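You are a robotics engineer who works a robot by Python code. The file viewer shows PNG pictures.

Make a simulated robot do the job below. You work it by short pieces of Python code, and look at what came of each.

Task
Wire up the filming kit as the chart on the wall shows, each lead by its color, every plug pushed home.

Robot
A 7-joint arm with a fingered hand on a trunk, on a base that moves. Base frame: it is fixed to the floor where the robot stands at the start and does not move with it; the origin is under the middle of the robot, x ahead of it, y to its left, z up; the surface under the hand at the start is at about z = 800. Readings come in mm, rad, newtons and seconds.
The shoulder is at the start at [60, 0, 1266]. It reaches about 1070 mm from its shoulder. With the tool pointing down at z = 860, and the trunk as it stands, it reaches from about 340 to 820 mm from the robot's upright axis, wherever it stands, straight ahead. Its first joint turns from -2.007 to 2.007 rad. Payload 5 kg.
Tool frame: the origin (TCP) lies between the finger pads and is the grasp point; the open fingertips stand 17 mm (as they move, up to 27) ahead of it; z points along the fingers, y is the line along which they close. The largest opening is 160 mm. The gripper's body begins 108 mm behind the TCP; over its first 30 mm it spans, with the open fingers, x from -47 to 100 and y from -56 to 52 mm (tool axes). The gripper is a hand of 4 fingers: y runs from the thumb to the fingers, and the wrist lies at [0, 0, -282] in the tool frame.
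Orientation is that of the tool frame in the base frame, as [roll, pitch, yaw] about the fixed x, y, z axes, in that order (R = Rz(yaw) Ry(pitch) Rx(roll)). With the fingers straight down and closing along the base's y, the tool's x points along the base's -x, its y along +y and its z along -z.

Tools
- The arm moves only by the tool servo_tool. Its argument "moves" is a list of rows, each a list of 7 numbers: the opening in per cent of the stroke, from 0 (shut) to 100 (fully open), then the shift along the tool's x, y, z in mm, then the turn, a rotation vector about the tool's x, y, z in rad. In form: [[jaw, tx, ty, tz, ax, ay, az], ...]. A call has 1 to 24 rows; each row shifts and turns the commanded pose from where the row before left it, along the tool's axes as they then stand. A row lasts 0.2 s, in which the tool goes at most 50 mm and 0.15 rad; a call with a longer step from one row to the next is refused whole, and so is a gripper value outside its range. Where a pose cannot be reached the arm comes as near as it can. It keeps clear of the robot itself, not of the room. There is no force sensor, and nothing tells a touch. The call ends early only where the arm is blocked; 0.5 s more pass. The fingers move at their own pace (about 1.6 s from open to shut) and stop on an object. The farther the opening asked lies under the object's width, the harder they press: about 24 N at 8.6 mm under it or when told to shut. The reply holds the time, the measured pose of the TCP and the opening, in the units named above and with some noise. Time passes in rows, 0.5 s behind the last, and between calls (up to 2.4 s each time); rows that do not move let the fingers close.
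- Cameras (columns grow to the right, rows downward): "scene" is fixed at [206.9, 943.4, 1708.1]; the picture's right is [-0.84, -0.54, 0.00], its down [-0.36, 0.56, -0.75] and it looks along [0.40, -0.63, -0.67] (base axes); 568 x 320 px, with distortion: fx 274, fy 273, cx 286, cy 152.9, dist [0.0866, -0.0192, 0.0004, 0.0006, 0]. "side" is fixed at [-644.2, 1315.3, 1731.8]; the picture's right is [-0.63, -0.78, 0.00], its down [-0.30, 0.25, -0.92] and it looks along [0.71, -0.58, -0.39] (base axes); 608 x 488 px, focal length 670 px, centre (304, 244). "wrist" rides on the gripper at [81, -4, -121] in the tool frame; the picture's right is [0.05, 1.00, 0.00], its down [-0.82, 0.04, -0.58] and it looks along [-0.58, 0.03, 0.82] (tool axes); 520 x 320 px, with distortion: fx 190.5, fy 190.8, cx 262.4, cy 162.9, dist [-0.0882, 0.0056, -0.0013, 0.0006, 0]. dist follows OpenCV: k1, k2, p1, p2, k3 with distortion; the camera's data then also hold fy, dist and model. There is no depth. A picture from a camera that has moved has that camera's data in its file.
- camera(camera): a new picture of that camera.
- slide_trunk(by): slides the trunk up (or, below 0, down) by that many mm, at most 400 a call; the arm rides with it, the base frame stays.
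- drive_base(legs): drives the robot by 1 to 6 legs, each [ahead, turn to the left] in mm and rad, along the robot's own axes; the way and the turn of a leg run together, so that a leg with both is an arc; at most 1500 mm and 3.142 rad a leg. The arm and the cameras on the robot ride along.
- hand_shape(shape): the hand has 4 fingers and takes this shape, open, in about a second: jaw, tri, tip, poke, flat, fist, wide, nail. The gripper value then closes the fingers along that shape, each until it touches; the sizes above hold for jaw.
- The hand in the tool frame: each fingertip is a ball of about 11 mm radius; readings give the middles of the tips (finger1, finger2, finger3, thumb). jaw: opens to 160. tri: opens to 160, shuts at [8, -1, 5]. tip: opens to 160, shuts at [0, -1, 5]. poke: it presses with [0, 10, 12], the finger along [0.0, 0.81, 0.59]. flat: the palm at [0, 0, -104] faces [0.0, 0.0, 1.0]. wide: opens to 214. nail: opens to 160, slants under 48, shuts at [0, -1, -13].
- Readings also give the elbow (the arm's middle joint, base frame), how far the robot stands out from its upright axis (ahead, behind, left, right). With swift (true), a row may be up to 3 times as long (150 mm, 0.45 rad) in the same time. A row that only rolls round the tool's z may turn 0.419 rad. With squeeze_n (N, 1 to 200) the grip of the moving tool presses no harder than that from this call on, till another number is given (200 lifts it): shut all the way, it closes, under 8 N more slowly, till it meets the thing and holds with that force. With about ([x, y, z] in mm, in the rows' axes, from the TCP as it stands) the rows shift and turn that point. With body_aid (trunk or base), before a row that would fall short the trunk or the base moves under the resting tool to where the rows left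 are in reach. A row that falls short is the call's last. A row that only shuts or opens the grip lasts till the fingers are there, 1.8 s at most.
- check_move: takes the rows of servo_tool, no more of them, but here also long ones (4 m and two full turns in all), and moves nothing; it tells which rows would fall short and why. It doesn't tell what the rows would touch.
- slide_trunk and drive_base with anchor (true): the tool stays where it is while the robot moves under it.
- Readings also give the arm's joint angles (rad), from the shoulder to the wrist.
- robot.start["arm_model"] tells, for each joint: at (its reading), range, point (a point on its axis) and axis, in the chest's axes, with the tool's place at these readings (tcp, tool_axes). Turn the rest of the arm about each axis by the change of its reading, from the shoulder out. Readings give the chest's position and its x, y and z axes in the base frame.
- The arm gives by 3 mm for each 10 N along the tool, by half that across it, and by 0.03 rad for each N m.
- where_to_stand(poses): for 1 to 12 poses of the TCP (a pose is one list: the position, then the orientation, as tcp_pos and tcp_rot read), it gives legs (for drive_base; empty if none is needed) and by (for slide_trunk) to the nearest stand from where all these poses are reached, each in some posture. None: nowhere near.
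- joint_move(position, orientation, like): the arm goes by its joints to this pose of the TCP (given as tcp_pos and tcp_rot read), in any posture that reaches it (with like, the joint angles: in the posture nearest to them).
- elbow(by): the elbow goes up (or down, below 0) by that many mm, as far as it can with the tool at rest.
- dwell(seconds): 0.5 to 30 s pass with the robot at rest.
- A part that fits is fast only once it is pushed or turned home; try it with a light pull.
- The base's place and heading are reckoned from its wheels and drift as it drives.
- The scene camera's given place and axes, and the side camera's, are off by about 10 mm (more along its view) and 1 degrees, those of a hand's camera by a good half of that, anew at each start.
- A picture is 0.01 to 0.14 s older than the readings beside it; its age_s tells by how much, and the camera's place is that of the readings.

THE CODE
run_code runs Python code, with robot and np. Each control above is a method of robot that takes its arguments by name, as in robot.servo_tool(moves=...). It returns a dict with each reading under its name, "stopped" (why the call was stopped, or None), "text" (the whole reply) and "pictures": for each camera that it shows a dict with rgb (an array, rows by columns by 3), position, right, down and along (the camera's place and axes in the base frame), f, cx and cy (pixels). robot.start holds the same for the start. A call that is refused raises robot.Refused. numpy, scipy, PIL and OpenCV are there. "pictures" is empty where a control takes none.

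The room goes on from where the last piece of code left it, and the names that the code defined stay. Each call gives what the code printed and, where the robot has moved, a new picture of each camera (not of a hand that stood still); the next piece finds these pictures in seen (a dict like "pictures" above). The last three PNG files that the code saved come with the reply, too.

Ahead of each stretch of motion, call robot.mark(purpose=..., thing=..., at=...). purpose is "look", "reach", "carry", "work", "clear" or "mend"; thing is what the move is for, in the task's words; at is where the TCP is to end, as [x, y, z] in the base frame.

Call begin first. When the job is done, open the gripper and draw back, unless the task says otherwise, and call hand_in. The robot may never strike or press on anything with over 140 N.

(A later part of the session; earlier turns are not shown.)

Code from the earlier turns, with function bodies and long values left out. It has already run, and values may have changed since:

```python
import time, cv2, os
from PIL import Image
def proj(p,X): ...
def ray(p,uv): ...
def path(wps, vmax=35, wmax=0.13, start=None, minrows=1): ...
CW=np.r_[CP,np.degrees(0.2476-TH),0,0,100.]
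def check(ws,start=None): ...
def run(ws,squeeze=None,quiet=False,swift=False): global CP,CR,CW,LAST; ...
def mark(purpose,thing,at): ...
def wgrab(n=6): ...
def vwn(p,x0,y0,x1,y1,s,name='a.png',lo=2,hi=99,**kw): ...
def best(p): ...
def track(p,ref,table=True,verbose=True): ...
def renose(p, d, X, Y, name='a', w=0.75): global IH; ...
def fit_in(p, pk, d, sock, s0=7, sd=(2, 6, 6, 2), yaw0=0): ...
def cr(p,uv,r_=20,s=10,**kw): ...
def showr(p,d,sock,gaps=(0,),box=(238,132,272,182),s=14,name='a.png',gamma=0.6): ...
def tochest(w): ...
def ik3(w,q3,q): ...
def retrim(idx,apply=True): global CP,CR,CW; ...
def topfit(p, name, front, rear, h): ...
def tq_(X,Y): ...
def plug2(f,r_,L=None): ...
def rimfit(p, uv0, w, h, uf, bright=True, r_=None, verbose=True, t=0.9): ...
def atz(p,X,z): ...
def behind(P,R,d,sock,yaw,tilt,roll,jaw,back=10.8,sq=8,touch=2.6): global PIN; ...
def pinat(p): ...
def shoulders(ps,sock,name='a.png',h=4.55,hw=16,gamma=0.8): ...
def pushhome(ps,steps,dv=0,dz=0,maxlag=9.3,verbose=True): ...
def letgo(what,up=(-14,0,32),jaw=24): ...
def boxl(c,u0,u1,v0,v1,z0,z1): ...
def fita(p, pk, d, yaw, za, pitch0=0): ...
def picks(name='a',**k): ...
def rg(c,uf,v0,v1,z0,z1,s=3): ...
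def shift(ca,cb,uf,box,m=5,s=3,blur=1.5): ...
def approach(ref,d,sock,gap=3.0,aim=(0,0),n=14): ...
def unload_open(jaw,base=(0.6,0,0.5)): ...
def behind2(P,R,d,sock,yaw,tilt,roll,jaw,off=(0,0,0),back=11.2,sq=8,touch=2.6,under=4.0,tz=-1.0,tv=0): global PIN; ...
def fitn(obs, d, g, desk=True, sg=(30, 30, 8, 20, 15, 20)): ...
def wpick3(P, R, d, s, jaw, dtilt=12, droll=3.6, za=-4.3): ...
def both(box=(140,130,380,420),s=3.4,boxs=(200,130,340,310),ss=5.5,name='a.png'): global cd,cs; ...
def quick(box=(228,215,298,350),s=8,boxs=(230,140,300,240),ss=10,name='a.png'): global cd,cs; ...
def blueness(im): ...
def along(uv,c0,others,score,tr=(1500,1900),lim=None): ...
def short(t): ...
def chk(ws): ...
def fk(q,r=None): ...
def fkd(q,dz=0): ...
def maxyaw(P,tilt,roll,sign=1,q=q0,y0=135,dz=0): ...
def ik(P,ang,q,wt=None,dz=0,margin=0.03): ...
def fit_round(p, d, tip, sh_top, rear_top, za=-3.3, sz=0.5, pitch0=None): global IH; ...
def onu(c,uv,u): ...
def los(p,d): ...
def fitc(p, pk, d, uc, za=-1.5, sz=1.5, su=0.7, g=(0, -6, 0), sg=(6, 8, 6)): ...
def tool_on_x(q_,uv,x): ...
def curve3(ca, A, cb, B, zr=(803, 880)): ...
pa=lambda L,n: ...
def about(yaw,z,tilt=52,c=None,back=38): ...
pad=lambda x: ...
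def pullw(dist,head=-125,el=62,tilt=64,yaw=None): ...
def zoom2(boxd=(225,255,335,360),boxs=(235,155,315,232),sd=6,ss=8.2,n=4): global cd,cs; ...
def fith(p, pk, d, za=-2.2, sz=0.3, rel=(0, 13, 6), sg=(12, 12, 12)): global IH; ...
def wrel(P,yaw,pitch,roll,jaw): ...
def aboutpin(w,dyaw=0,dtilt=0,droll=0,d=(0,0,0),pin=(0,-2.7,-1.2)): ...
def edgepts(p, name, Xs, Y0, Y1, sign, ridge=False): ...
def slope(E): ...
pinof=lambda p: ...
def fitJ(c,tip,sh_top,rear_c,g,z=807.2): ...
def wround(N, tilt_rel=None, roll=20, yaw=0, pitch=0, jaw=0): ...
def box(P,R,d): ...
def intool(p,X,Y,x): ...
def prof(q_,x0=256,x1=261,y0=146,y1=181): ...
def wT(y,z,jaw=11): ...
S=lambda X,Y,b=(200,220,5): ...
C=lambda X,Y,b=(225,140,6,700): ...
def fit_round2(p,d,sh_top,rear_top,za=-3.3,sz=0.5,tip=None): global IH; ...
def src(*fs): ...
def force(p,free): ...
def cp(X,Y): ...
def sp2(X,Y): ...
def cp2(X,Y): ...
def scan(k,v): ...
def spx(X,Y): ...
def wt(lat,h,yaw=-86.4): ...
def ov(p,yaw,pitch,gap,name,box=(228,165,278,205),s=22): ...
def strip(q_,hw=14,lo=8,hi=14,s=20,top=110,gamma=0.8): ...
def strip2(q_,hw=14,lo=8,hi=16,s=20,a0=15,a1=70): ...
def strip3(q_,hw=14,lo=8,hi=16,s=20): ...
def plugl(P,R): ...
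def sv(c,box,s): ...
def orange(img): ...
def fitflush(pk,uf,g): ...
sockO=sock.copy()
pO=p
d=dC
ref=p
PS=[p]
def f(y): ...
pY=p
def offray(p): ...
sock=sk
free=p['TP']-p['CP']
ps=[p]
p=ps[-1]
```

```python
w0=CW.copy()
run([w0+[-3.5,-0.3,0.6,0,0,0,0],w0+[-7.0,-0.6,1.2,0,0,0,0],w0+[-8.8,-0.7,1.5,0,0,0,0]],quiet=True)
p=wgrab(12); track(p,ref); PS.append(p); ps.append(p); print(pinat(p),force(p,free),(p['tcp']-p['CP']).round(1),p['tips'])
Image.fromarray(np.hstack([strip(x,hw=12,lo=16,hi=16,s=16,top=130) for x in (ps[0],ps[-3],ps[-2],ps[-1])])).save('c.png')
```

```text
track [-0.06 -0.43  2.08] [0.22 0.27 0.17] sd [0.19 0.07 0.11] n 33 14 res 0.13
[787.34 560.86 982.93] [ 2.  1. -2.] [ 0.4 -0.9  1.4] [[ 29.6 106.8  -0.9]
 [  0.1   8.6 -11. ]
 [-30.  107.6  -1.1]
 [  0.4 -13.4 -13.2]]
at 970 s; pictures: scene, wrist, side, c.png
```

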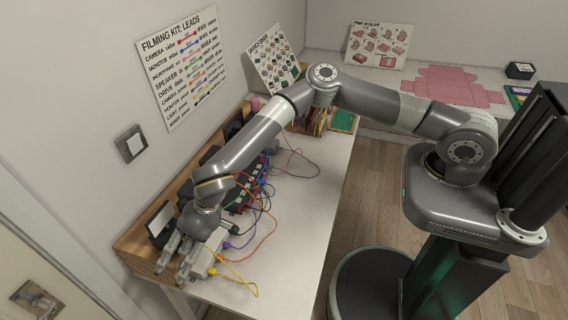

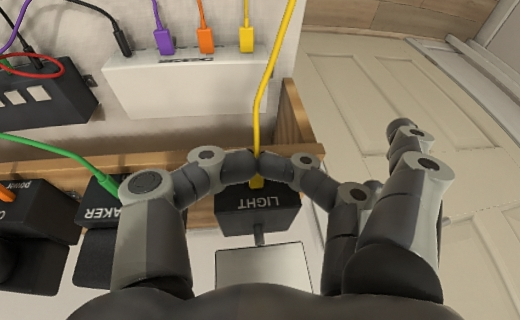

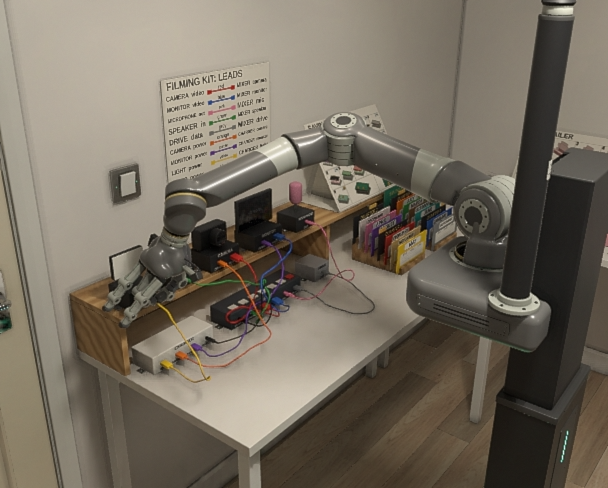

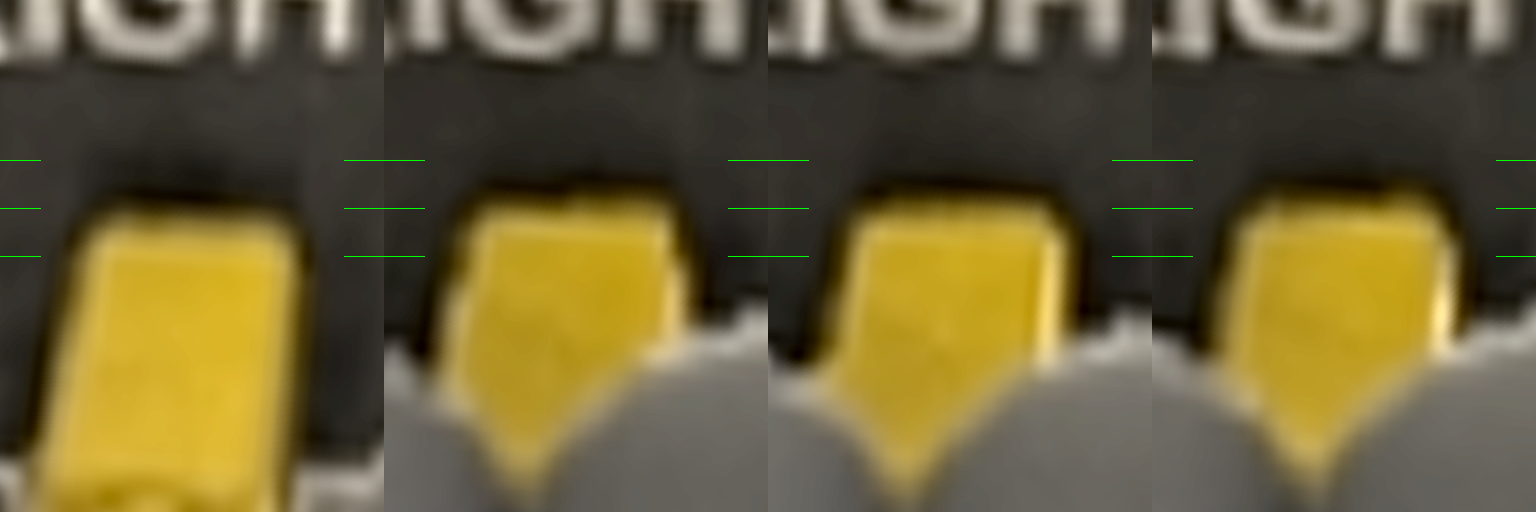

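```python
run([CW+[-1.4,0,0,0,0,0,0]],quiet=True)
p=wgrab(12); track(p,ref); PS.append(p); ps.append(p); print(pinat(p),force(p,free),(p['tcp']-p['CP']).round(1),p['tips'])
Image.fromarray(np.hstack([strip(x,hw=12,lo=16,hi=16,s=16,top=130) for x in (ps[0],ps[-3],ps[-2],ps[-1])])).save('c.png')
```

```text
track [ 1.   -0.92  1.71] [0.2  0.28 0.1 ] sd [0.18 0.07 0.11] n 39 14 res 0.17
[787.   560.37 982.55] [ 9. -3. -2.] [ 0.2 -1.7  1.3] [[ 29.6  96.4   4.2]
 [  0.1   8.6 -11. ]
 [-30.4  96.4   4.1]
 [  0.4 -13.4 -13.2]]
at 971 s; pictures: scene, wrist, side, c.png
```

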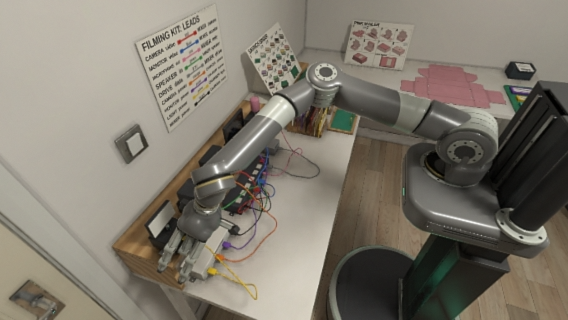

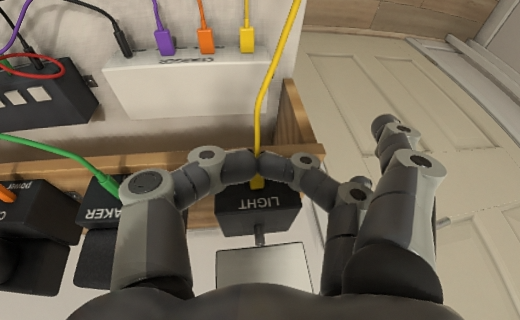

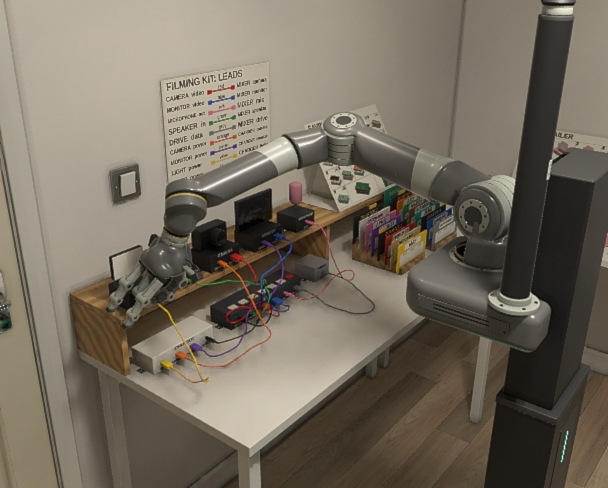

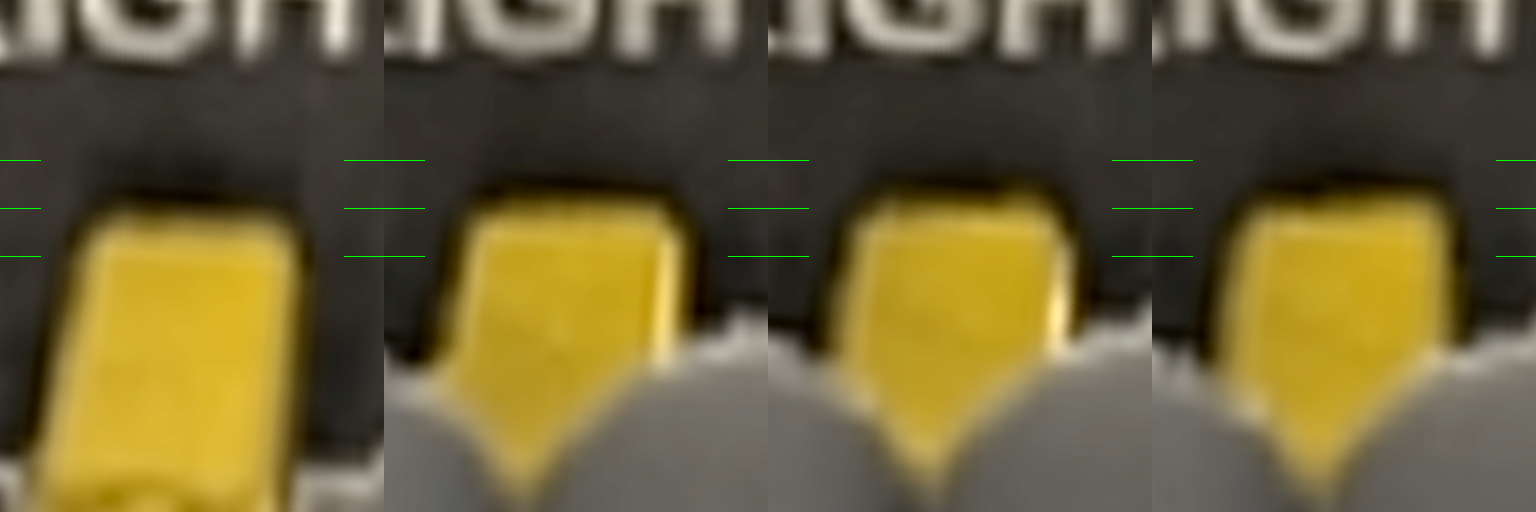

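```python
w1=CW+[1.0,-0.3,0,0,0,0,0]; w1[6]=20/1.6
w2=w1+[-19,0,15,0,0,0,0]; w2[6]=24/1.6
mark('clear','yellow plug',w2)
run([w1],squeeze=200,quiet=True); run(path([w2],vmax=10),quiet=True)
p=wgrab(20); track(p,ref); PS.append(p); print(pinat(p)); c=best(p); pYY=p
a=vwn(p,242,155,272,190,26,'a.png',gamma=0.9)
ims=[strip(p,hw=12,lo=22,hi=16,s=16,top=130)]
sk=sock.copy(); sock=sockO; ims.append(strip(pO,hw=12,lo=22,hi=16,s=16,top=130)); sock=sk
Image.fromarray(np.hstack(ims)).save('c.png')
vwn(p,110,0,300,75,8,'b.png',gamma=1.2)
```

```text
track [-1.24 -0.37  2.59] [0.21 0.17 0.19] sd [0.23 0.1  0.14] n 35 2 res 0.13
[766.76 560.61 998.43]
at 973 s; pictures: scene, wrist, side, a.png, c.png, b.png
```

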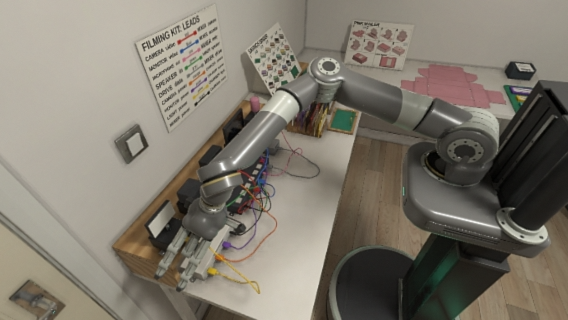

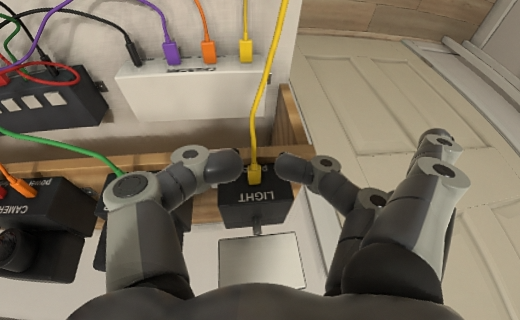

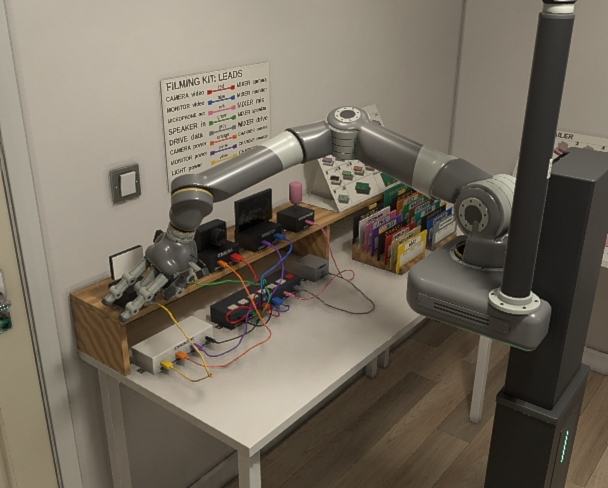

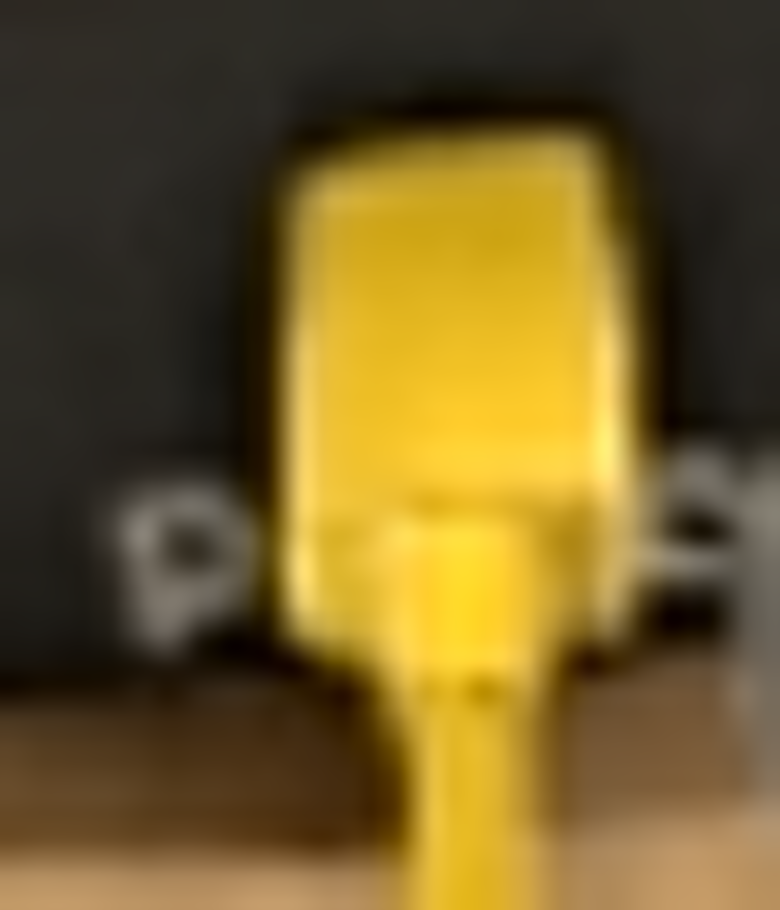

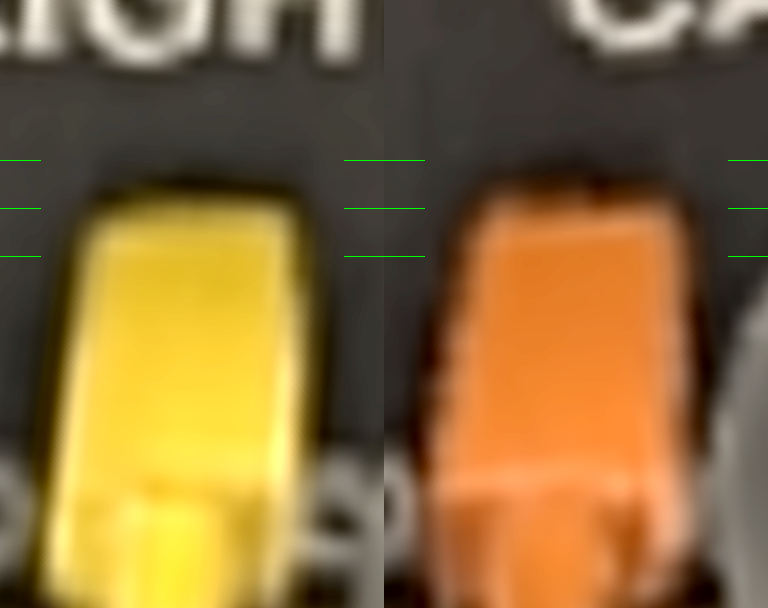

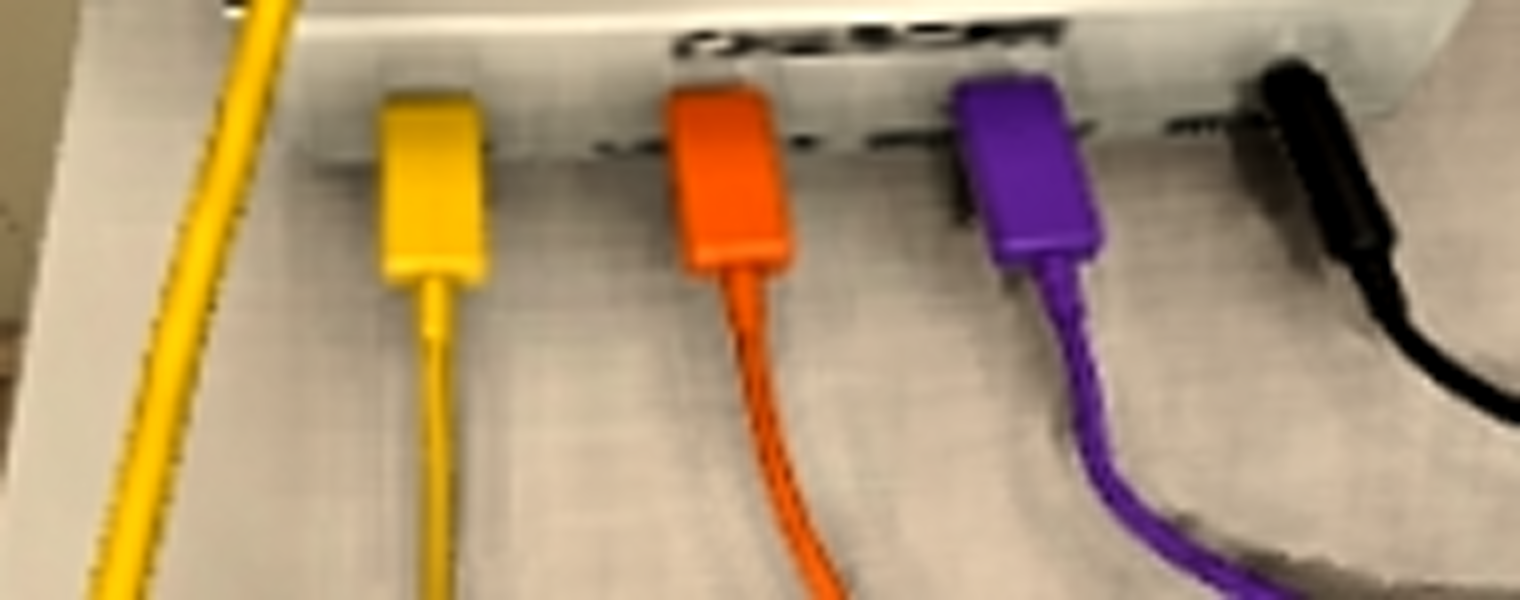

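```python
def prof(x,v0,z=None):
    cc=best(x); us=np.arange(738,782,0.1); z=zA+3.85
    uu,vv=np.meshgrid(us,v0+np.array([-6.3,-5.5,-4.7,4.7,5.5,6.3])); X=np.stack([uu,vv,np.full_like(uu,z)],-1).reshape(-1,3)
    uv=proj(cc,X).astype(np.float32).reshape(uu.shape+(2,)); a=cv2.remap(x['img'].astype(np.float32),uv[...,0],uv[...,1],cv2.INTER_CUBIC)
    return us,a
zA=825.0
def top(x,s=9):
    cc=best(x); uu,vv=np.meshgrid(785-np.arange(60*s)/s,580-np.arange(125*s)/s,indexing='ij'); X=np.stack([uu,vv,np.full_like(uu,zA+3.85)],-1).reshape(-1,3)
    uv=proj(cc,X).astype(np.float32).reshape(uu.shape+(2,)); a=cv2.remap(x['img'].astype(np.float32),uv[...,0],uv[...,1],cv2.INTER_CUBIC); return a
old=[x for x in PS[:8]]; iY=[i for i,x in enumerate(PS) if x is pY][0]; new=PS[iY+1:]
print(iY,len(PS))
Ao=np.mean([top(x) for x in PS[:iY]],0); An=np.mean([top(x) for x in PS[iY+2:iY+14]],0); Al=np.mean([top(x) for x in PS[-8:]],0)
def mk(a):
    a=np.clip(a*1.15,0,255).astype(np.uint8).copy()
    for u in (774,748): cv2.line(a,(0,(785-u)*9),(a.shape[1],(785-u)*9),(0,255,255),1)
    return a[:460]
Image.fromarray(np.vstack([mk(Ao),mk(An),mk(Al)])).save('a.png')
```

```text
7 31
at 973 s; pictures: a.png
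```

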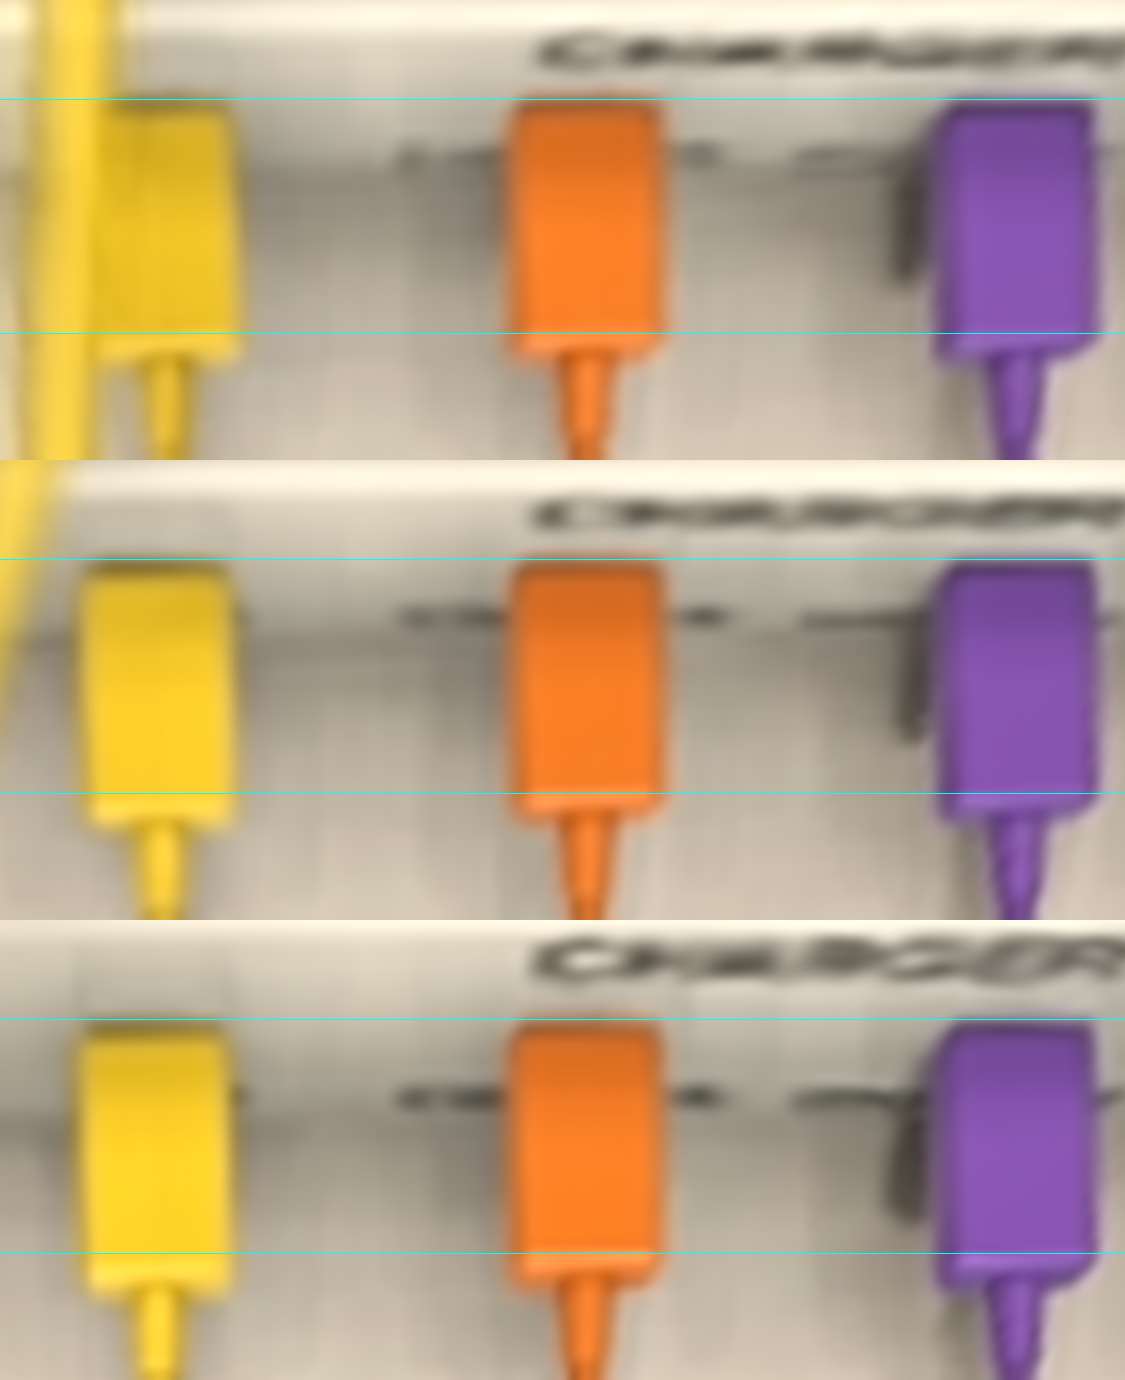

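```python
def edges(A,x0,ch,s=9):
    cols=np.r_[x0-52:x0-34,x0+34:x0+52]; pr=A[:,cols,ch].mean(1); u=785-np.arange(len(pr))/s
    inner=np.median(pr[(u<765)&(u>755)]); f_=np.median(pr[(u<779)&(u>776.5)]); b_=np.median(pr[(u<742)&(u>738)])
    def cross(lo,hi,lev):
        m=np.where((u>lo)&(u<hi))[0]; y=pr[m]-lev; k=np.where(y[:-1]*y[1:]<=0)[0][0]; return u[m][k]-y[k]/(y[k]-y[k+1])/s
    return round(cross(768,778,(inner+f_)/2),2), round(cross(740,751,(inner+b_)/2),2)
for nm,A in (('before',Ao),('after',An),('last',Al)):
    print(nm,'yellow',edges(A,160,2) if nm!='before' else edges(A,160,2),'orange',edges(A,588,2),'purple',edges(A,1018,1))
u=785-np.arange(An.shape[0])/9
import io
m=(u<780)&(u>766)
for nm,x0 in (('yellow',160),('orange',588)):
    print(nm,np.round(An[:,x0-40:x0+40,0].mean(1)[m][::6]).astype(int))
print(u[m][::6].round(1))
# finger joints in the tool frame from the wrist picture
cc=best(ps[-1]); TP,TR=ps[-1]['TP'],ps[-1]['TR']
for nm,uv in (('thumb DIP',(205.5,155)),('thumb PIP',(145,182)),('finger DIP',(306,160)),('finger PIP',(357,193))):
    o=TR.T@(cc['position']-TP); r_=TR.T@ray(cc,np.array(uv)); print(nm,(o+r_*(12-o[0])/r_[0]).round(1))
```

```text
before yellow (np.float64(774.15), np.float64(744.87)) orange (np.float64(773.93), np.float64(745.04)) purple (np.float64(774.09), np.float64(744.83))
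after yellow (np.float64(774.01), np.float64(744.46)) orange (np.float64(773.71), np.float64(745.01)) purple (np.float64(774.03), np.float64(744.87))
last yellow (np.float64(773.91), np.float64(743.27)) orange (np.float64(773.89), np.float64(744.03)) purple (np.float64(774.16), np.float64(743.82))
yellow [177 174 174 175 174 173 170 165 152 133 124 136 160 181 192 196 196 196 196 197 199]
orange [140 135 135 140 155 168 172 168 157 148 145 153 168 181 185 187 187 188 189 192 195]
[779.9 779.2 778.6 777.9 777.2 776.6 775.9 775.2 774.6 773.9 773.2 772.6 771.9 771.2 770.6 769.9 769.2 768.6 767.9 767.2 766.6]
thumb DIP [ 12.  -37.6 -20.2]
thumb PIP [ 12.  -65.1 -50.8]
finger DIP [ 12.   32.3 -19.6]
finger PIP [ 12.   57.  -50.8]
at 973 s; pictures: none, as the robot has not moved
```

```python
a=vwn(pYY,242,155,272,190,26,'a.png',gamma=0.9)
pk=picks('a',flt=(290,160),frt=(597,128),rlt=(280,512),rrt=(628,485),rlb=(283,655),rrb=(630,632))
P,R=fit_in(pYY,pk,d,sock,s0=0.3,sd=(3,6,6,3))
a=vwn(pO,240,155,270,190,26,'a.png',gamma=0.9)
pk=picks('a',flt=(355,178),frt=(655,200),rlt=(258,530),rrt=(600,560),rlb=(262,665),rrb=(605,695))
P,R=fit_in(pO,pk,d,sockO,s0=0.3,sd=(3,6,6,3))
# per picture: rear edge of yellow minus orange against the viewing angle
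for i,x in enumerate(PS):
    if i in (0,3,7,8,9,10,14,18,20,22,25,28,29,30):
        A=top(x); cc=best(x); dep=np.degrees(np.arctan2(cc['position'][2]-825,745-cc['position'][0]))
        try: print(i,round(dep,1),np.round(np.subtract(edges(A,160,2),edges(A,588,2)),2),np.round(np.subtract(edges(A,1018,1),edges(A,588,2)),2))
        except Exception as e: print(i,'-')
```

```text
gap 0.4 yaw 1.6 pitch 2.8 roll 0.8 [0.1  0.12 0.6 ] cost 5.0 rear [797.7 560.7 985.9]
gap -0.3 yaw 0.1 pitch 4.9 roll -1.9 [-0.26  0.06  0.52] cost 3.3 rear [799.4 312.2 983.5]
0 74.3 [ 0.03 -0.78] [ 0.2  -0.29]
3 78.3 [0.4  0.77] [ 0.22 -0.42]
7 71.9 [ 0.08 -1.61] [ 0.42 -0.35]
8 73.6 [ 0.23 -1.05] [ 0.35 -0.16]
9 76.7 [ 0.34 -1.12] [ 0.47 -0.01]
10 76.9 [0.43 0.3 ] [ 0.15 -0.27]
14 77.4 [ 0.37 -1.22] [ 0.48 -0.22]
18 77.8 [ 0.09 -0.29] [ 0.13 -0.11]
20 79.4 [ 0.53 -0.58] [0.68 0.09]
22 71.5 [-0.22 -0.39] [0.54 0.02]
25 72.5 [ 0.19 -0.49] [ 0.33 -0.21]
28 72.4 [ 0.05 -1.02] [ 0.31 -0.39]
29 72.3 [-0.03 -0.67] [ 0.27 -0.43]
30 69.3 [-0.5  -1.01] [ 0.06 -0.05]
at 973 s; pictures: a.png
```

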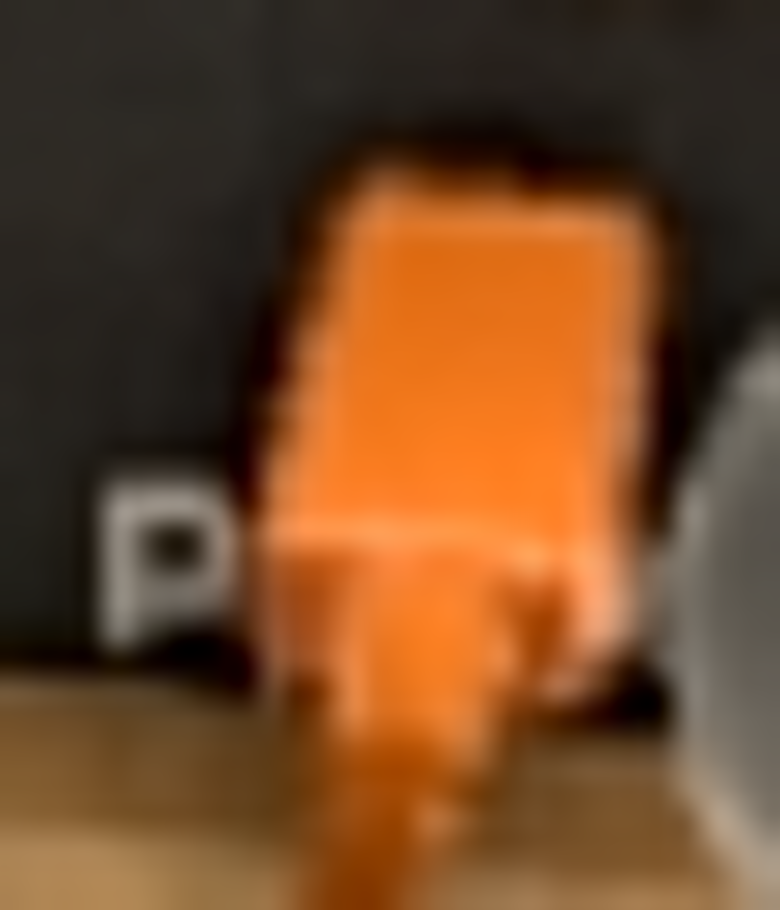

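```python
W=[[748,563,1008,0,19,8,16],[695,557,1045,0,20,5,25],[600,545,1085,0,22,0,45]]
ws=path(W,vmax=30)
print(check(ws))
mark('clear','yellow lead',W[-1])
r=run(ws)
```

```text
every row is in reach
fingertips at the last pose, as now bent (base frame): [[399.0, 781.0, 1089.0], [451.0, 687.0, 1097.0], [453.0, 793.0, 1112.0], [460.0, 642.0, 1099.0]]
t 975.4 cmd [ 600.  545. 1085.    0.   22.    0.   45.] err [-0.6 -1.   3.8] [ 0.03 -0.12  0.1 ] w 86.4 q [ 0.26  1.02  1.42  1.99 -1.95  1.52 -0.26] tips [0.9, 46.7, 5.0] [-0.3, -49.9, 4.1]
at 975 s; pictures: scene, wrist, side
```

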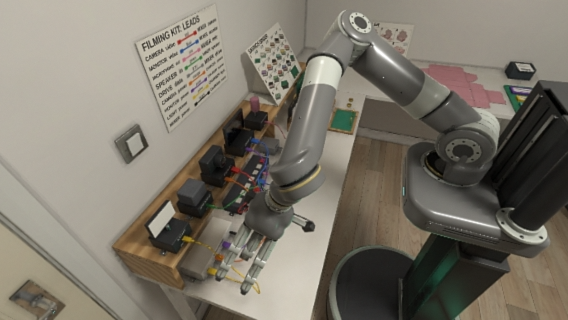

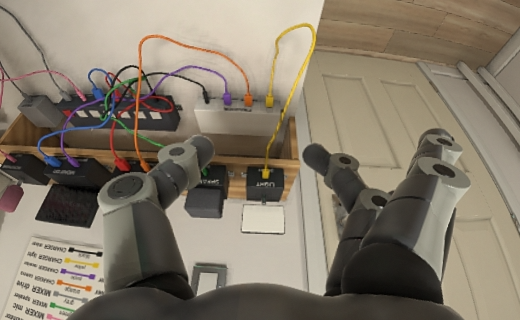

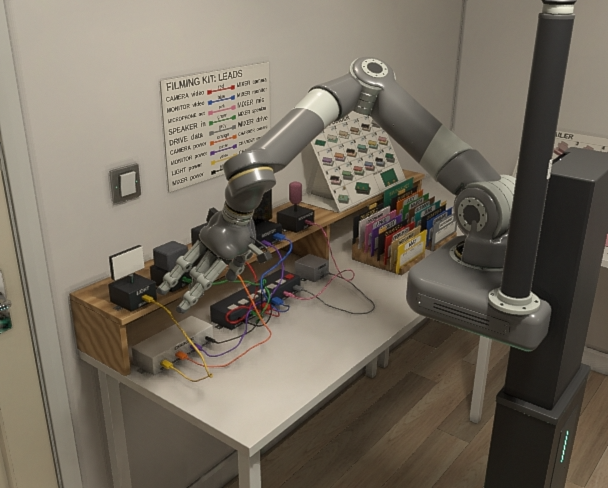

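```python
import cv2
from PIL import Image
def avg(name,n=8):
    a=[robot.camera(camera=name)['pictures'][name]['rgb'].astype(float) for _ in range(n)]
    return np.mean(a,0)
w_=avg('wrist',8); d_=avg('side',6); s_=avg('scene',6)
def big(im,box,s,flip=False,g=0.75):
    x0,y0,x1,y1=box
    c=im[y0:y1,x0:x1]
    c=cv2.resize(c,None,fx=s,fy=s,interpolation=cv2.INTER_CUBIC).clip(0,255)
    c=(255*(c/255)**g).astype(np.uint8)
    return c[::-1,::-1] if flip else c
Image.fromarray(big(w_,(0,0,330,230),4,True)).save('a.png')
Image.fromarray(big(d_,(90,170,390,400),5)).save('b.png')
Image.fromarray(big(s_,(120,90,320,300),5)).save('c.png')
```

```text
at 975 s; pictures: a.png, b.png, c.png
```

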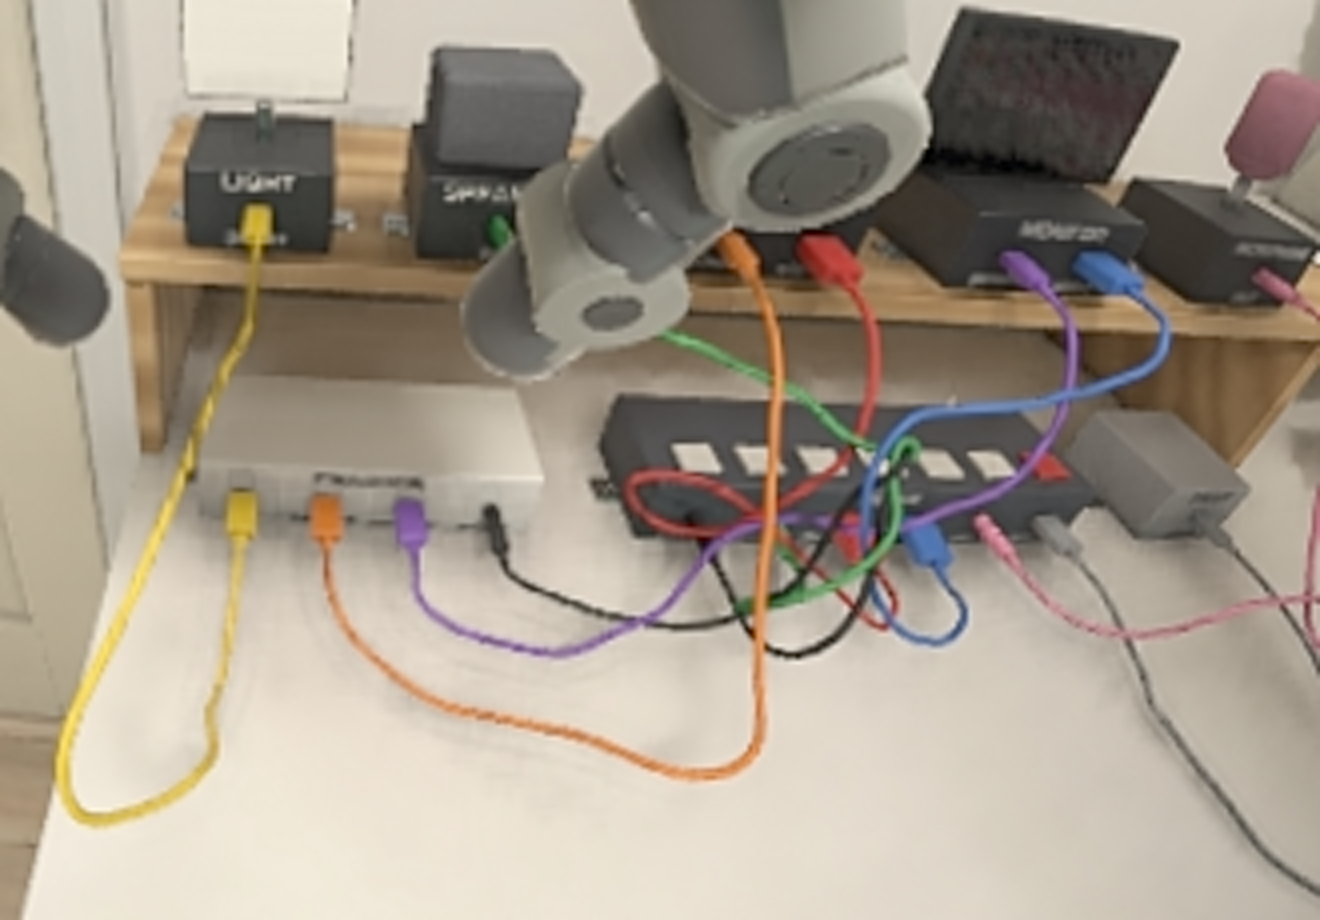

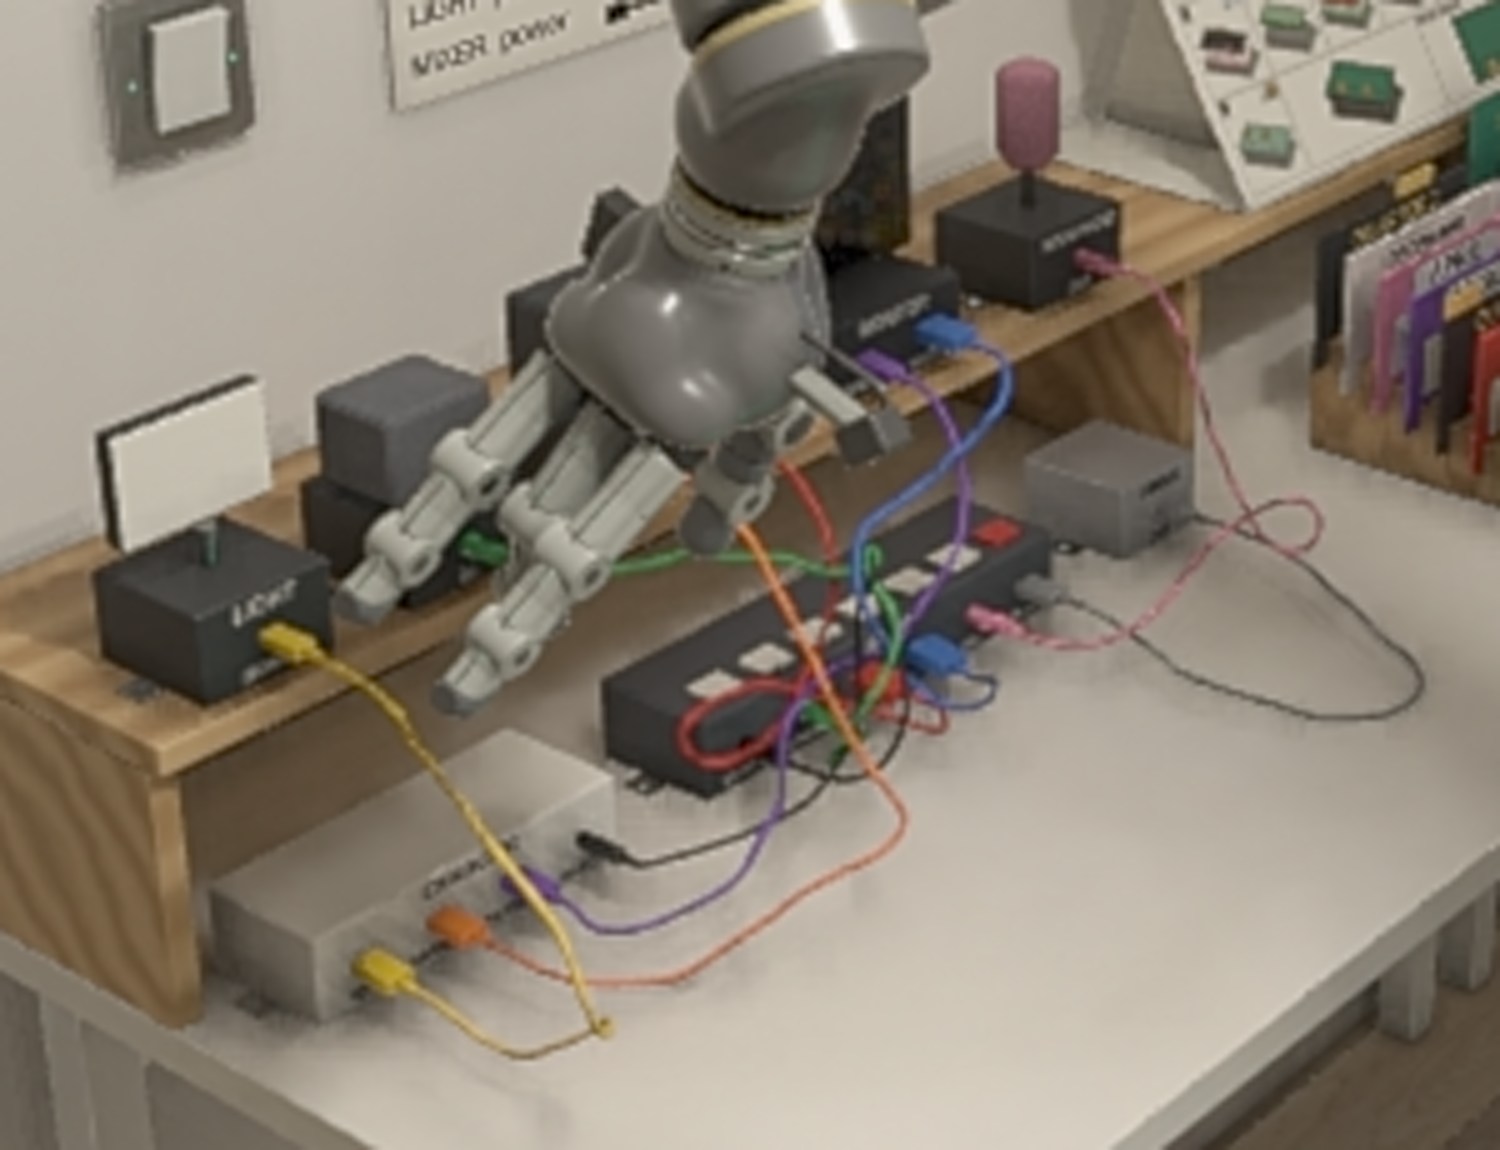

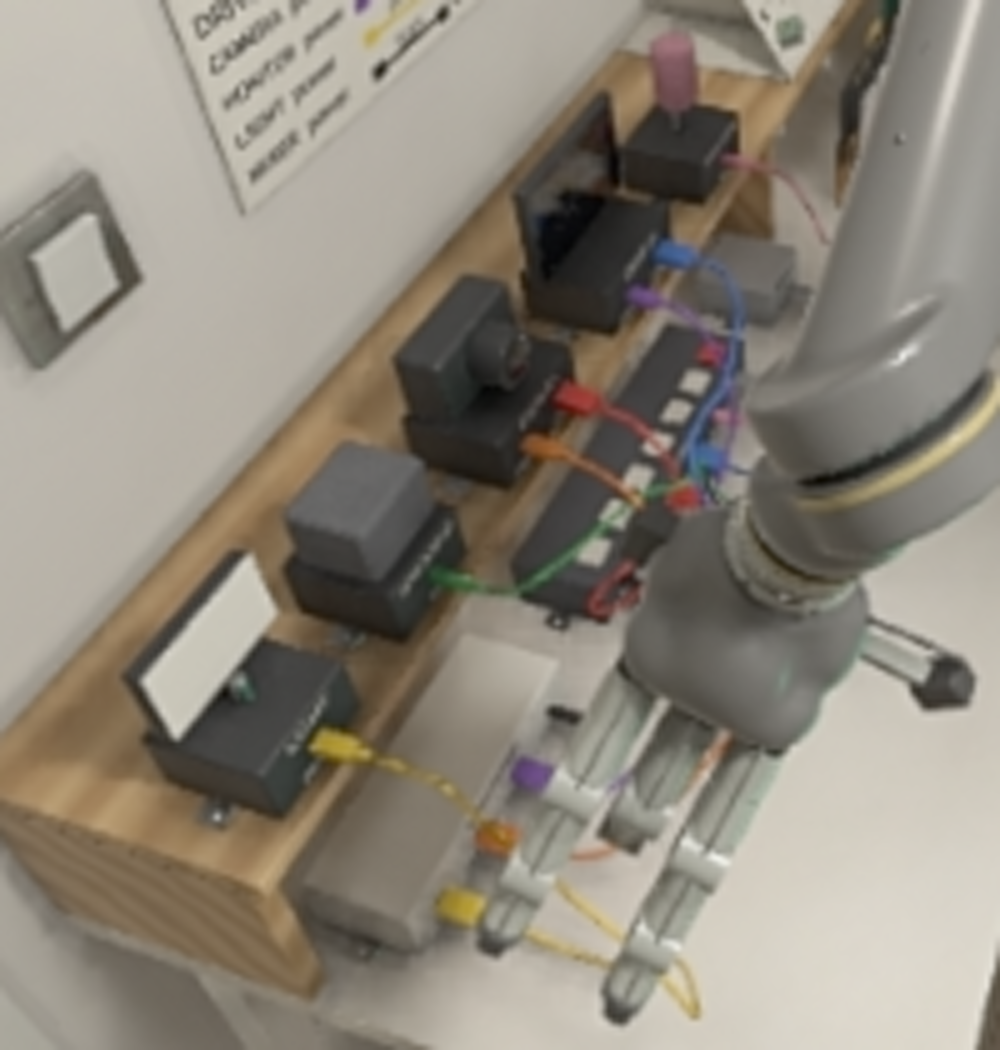

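```python
Image.fromarray(big(d_,(155,55,280,200),9,g=1.0)).save('a.png')
Image.fromarray(big(w_,(180,70,310,130),11,True,g=1.1)).save('b.png')
Image.fromarray(big(w_,(30,50,200,135),9,True,g=0.7)).save('c.png')
```

```text
at 975 s; pictures: a.png, b.png, c.png
```

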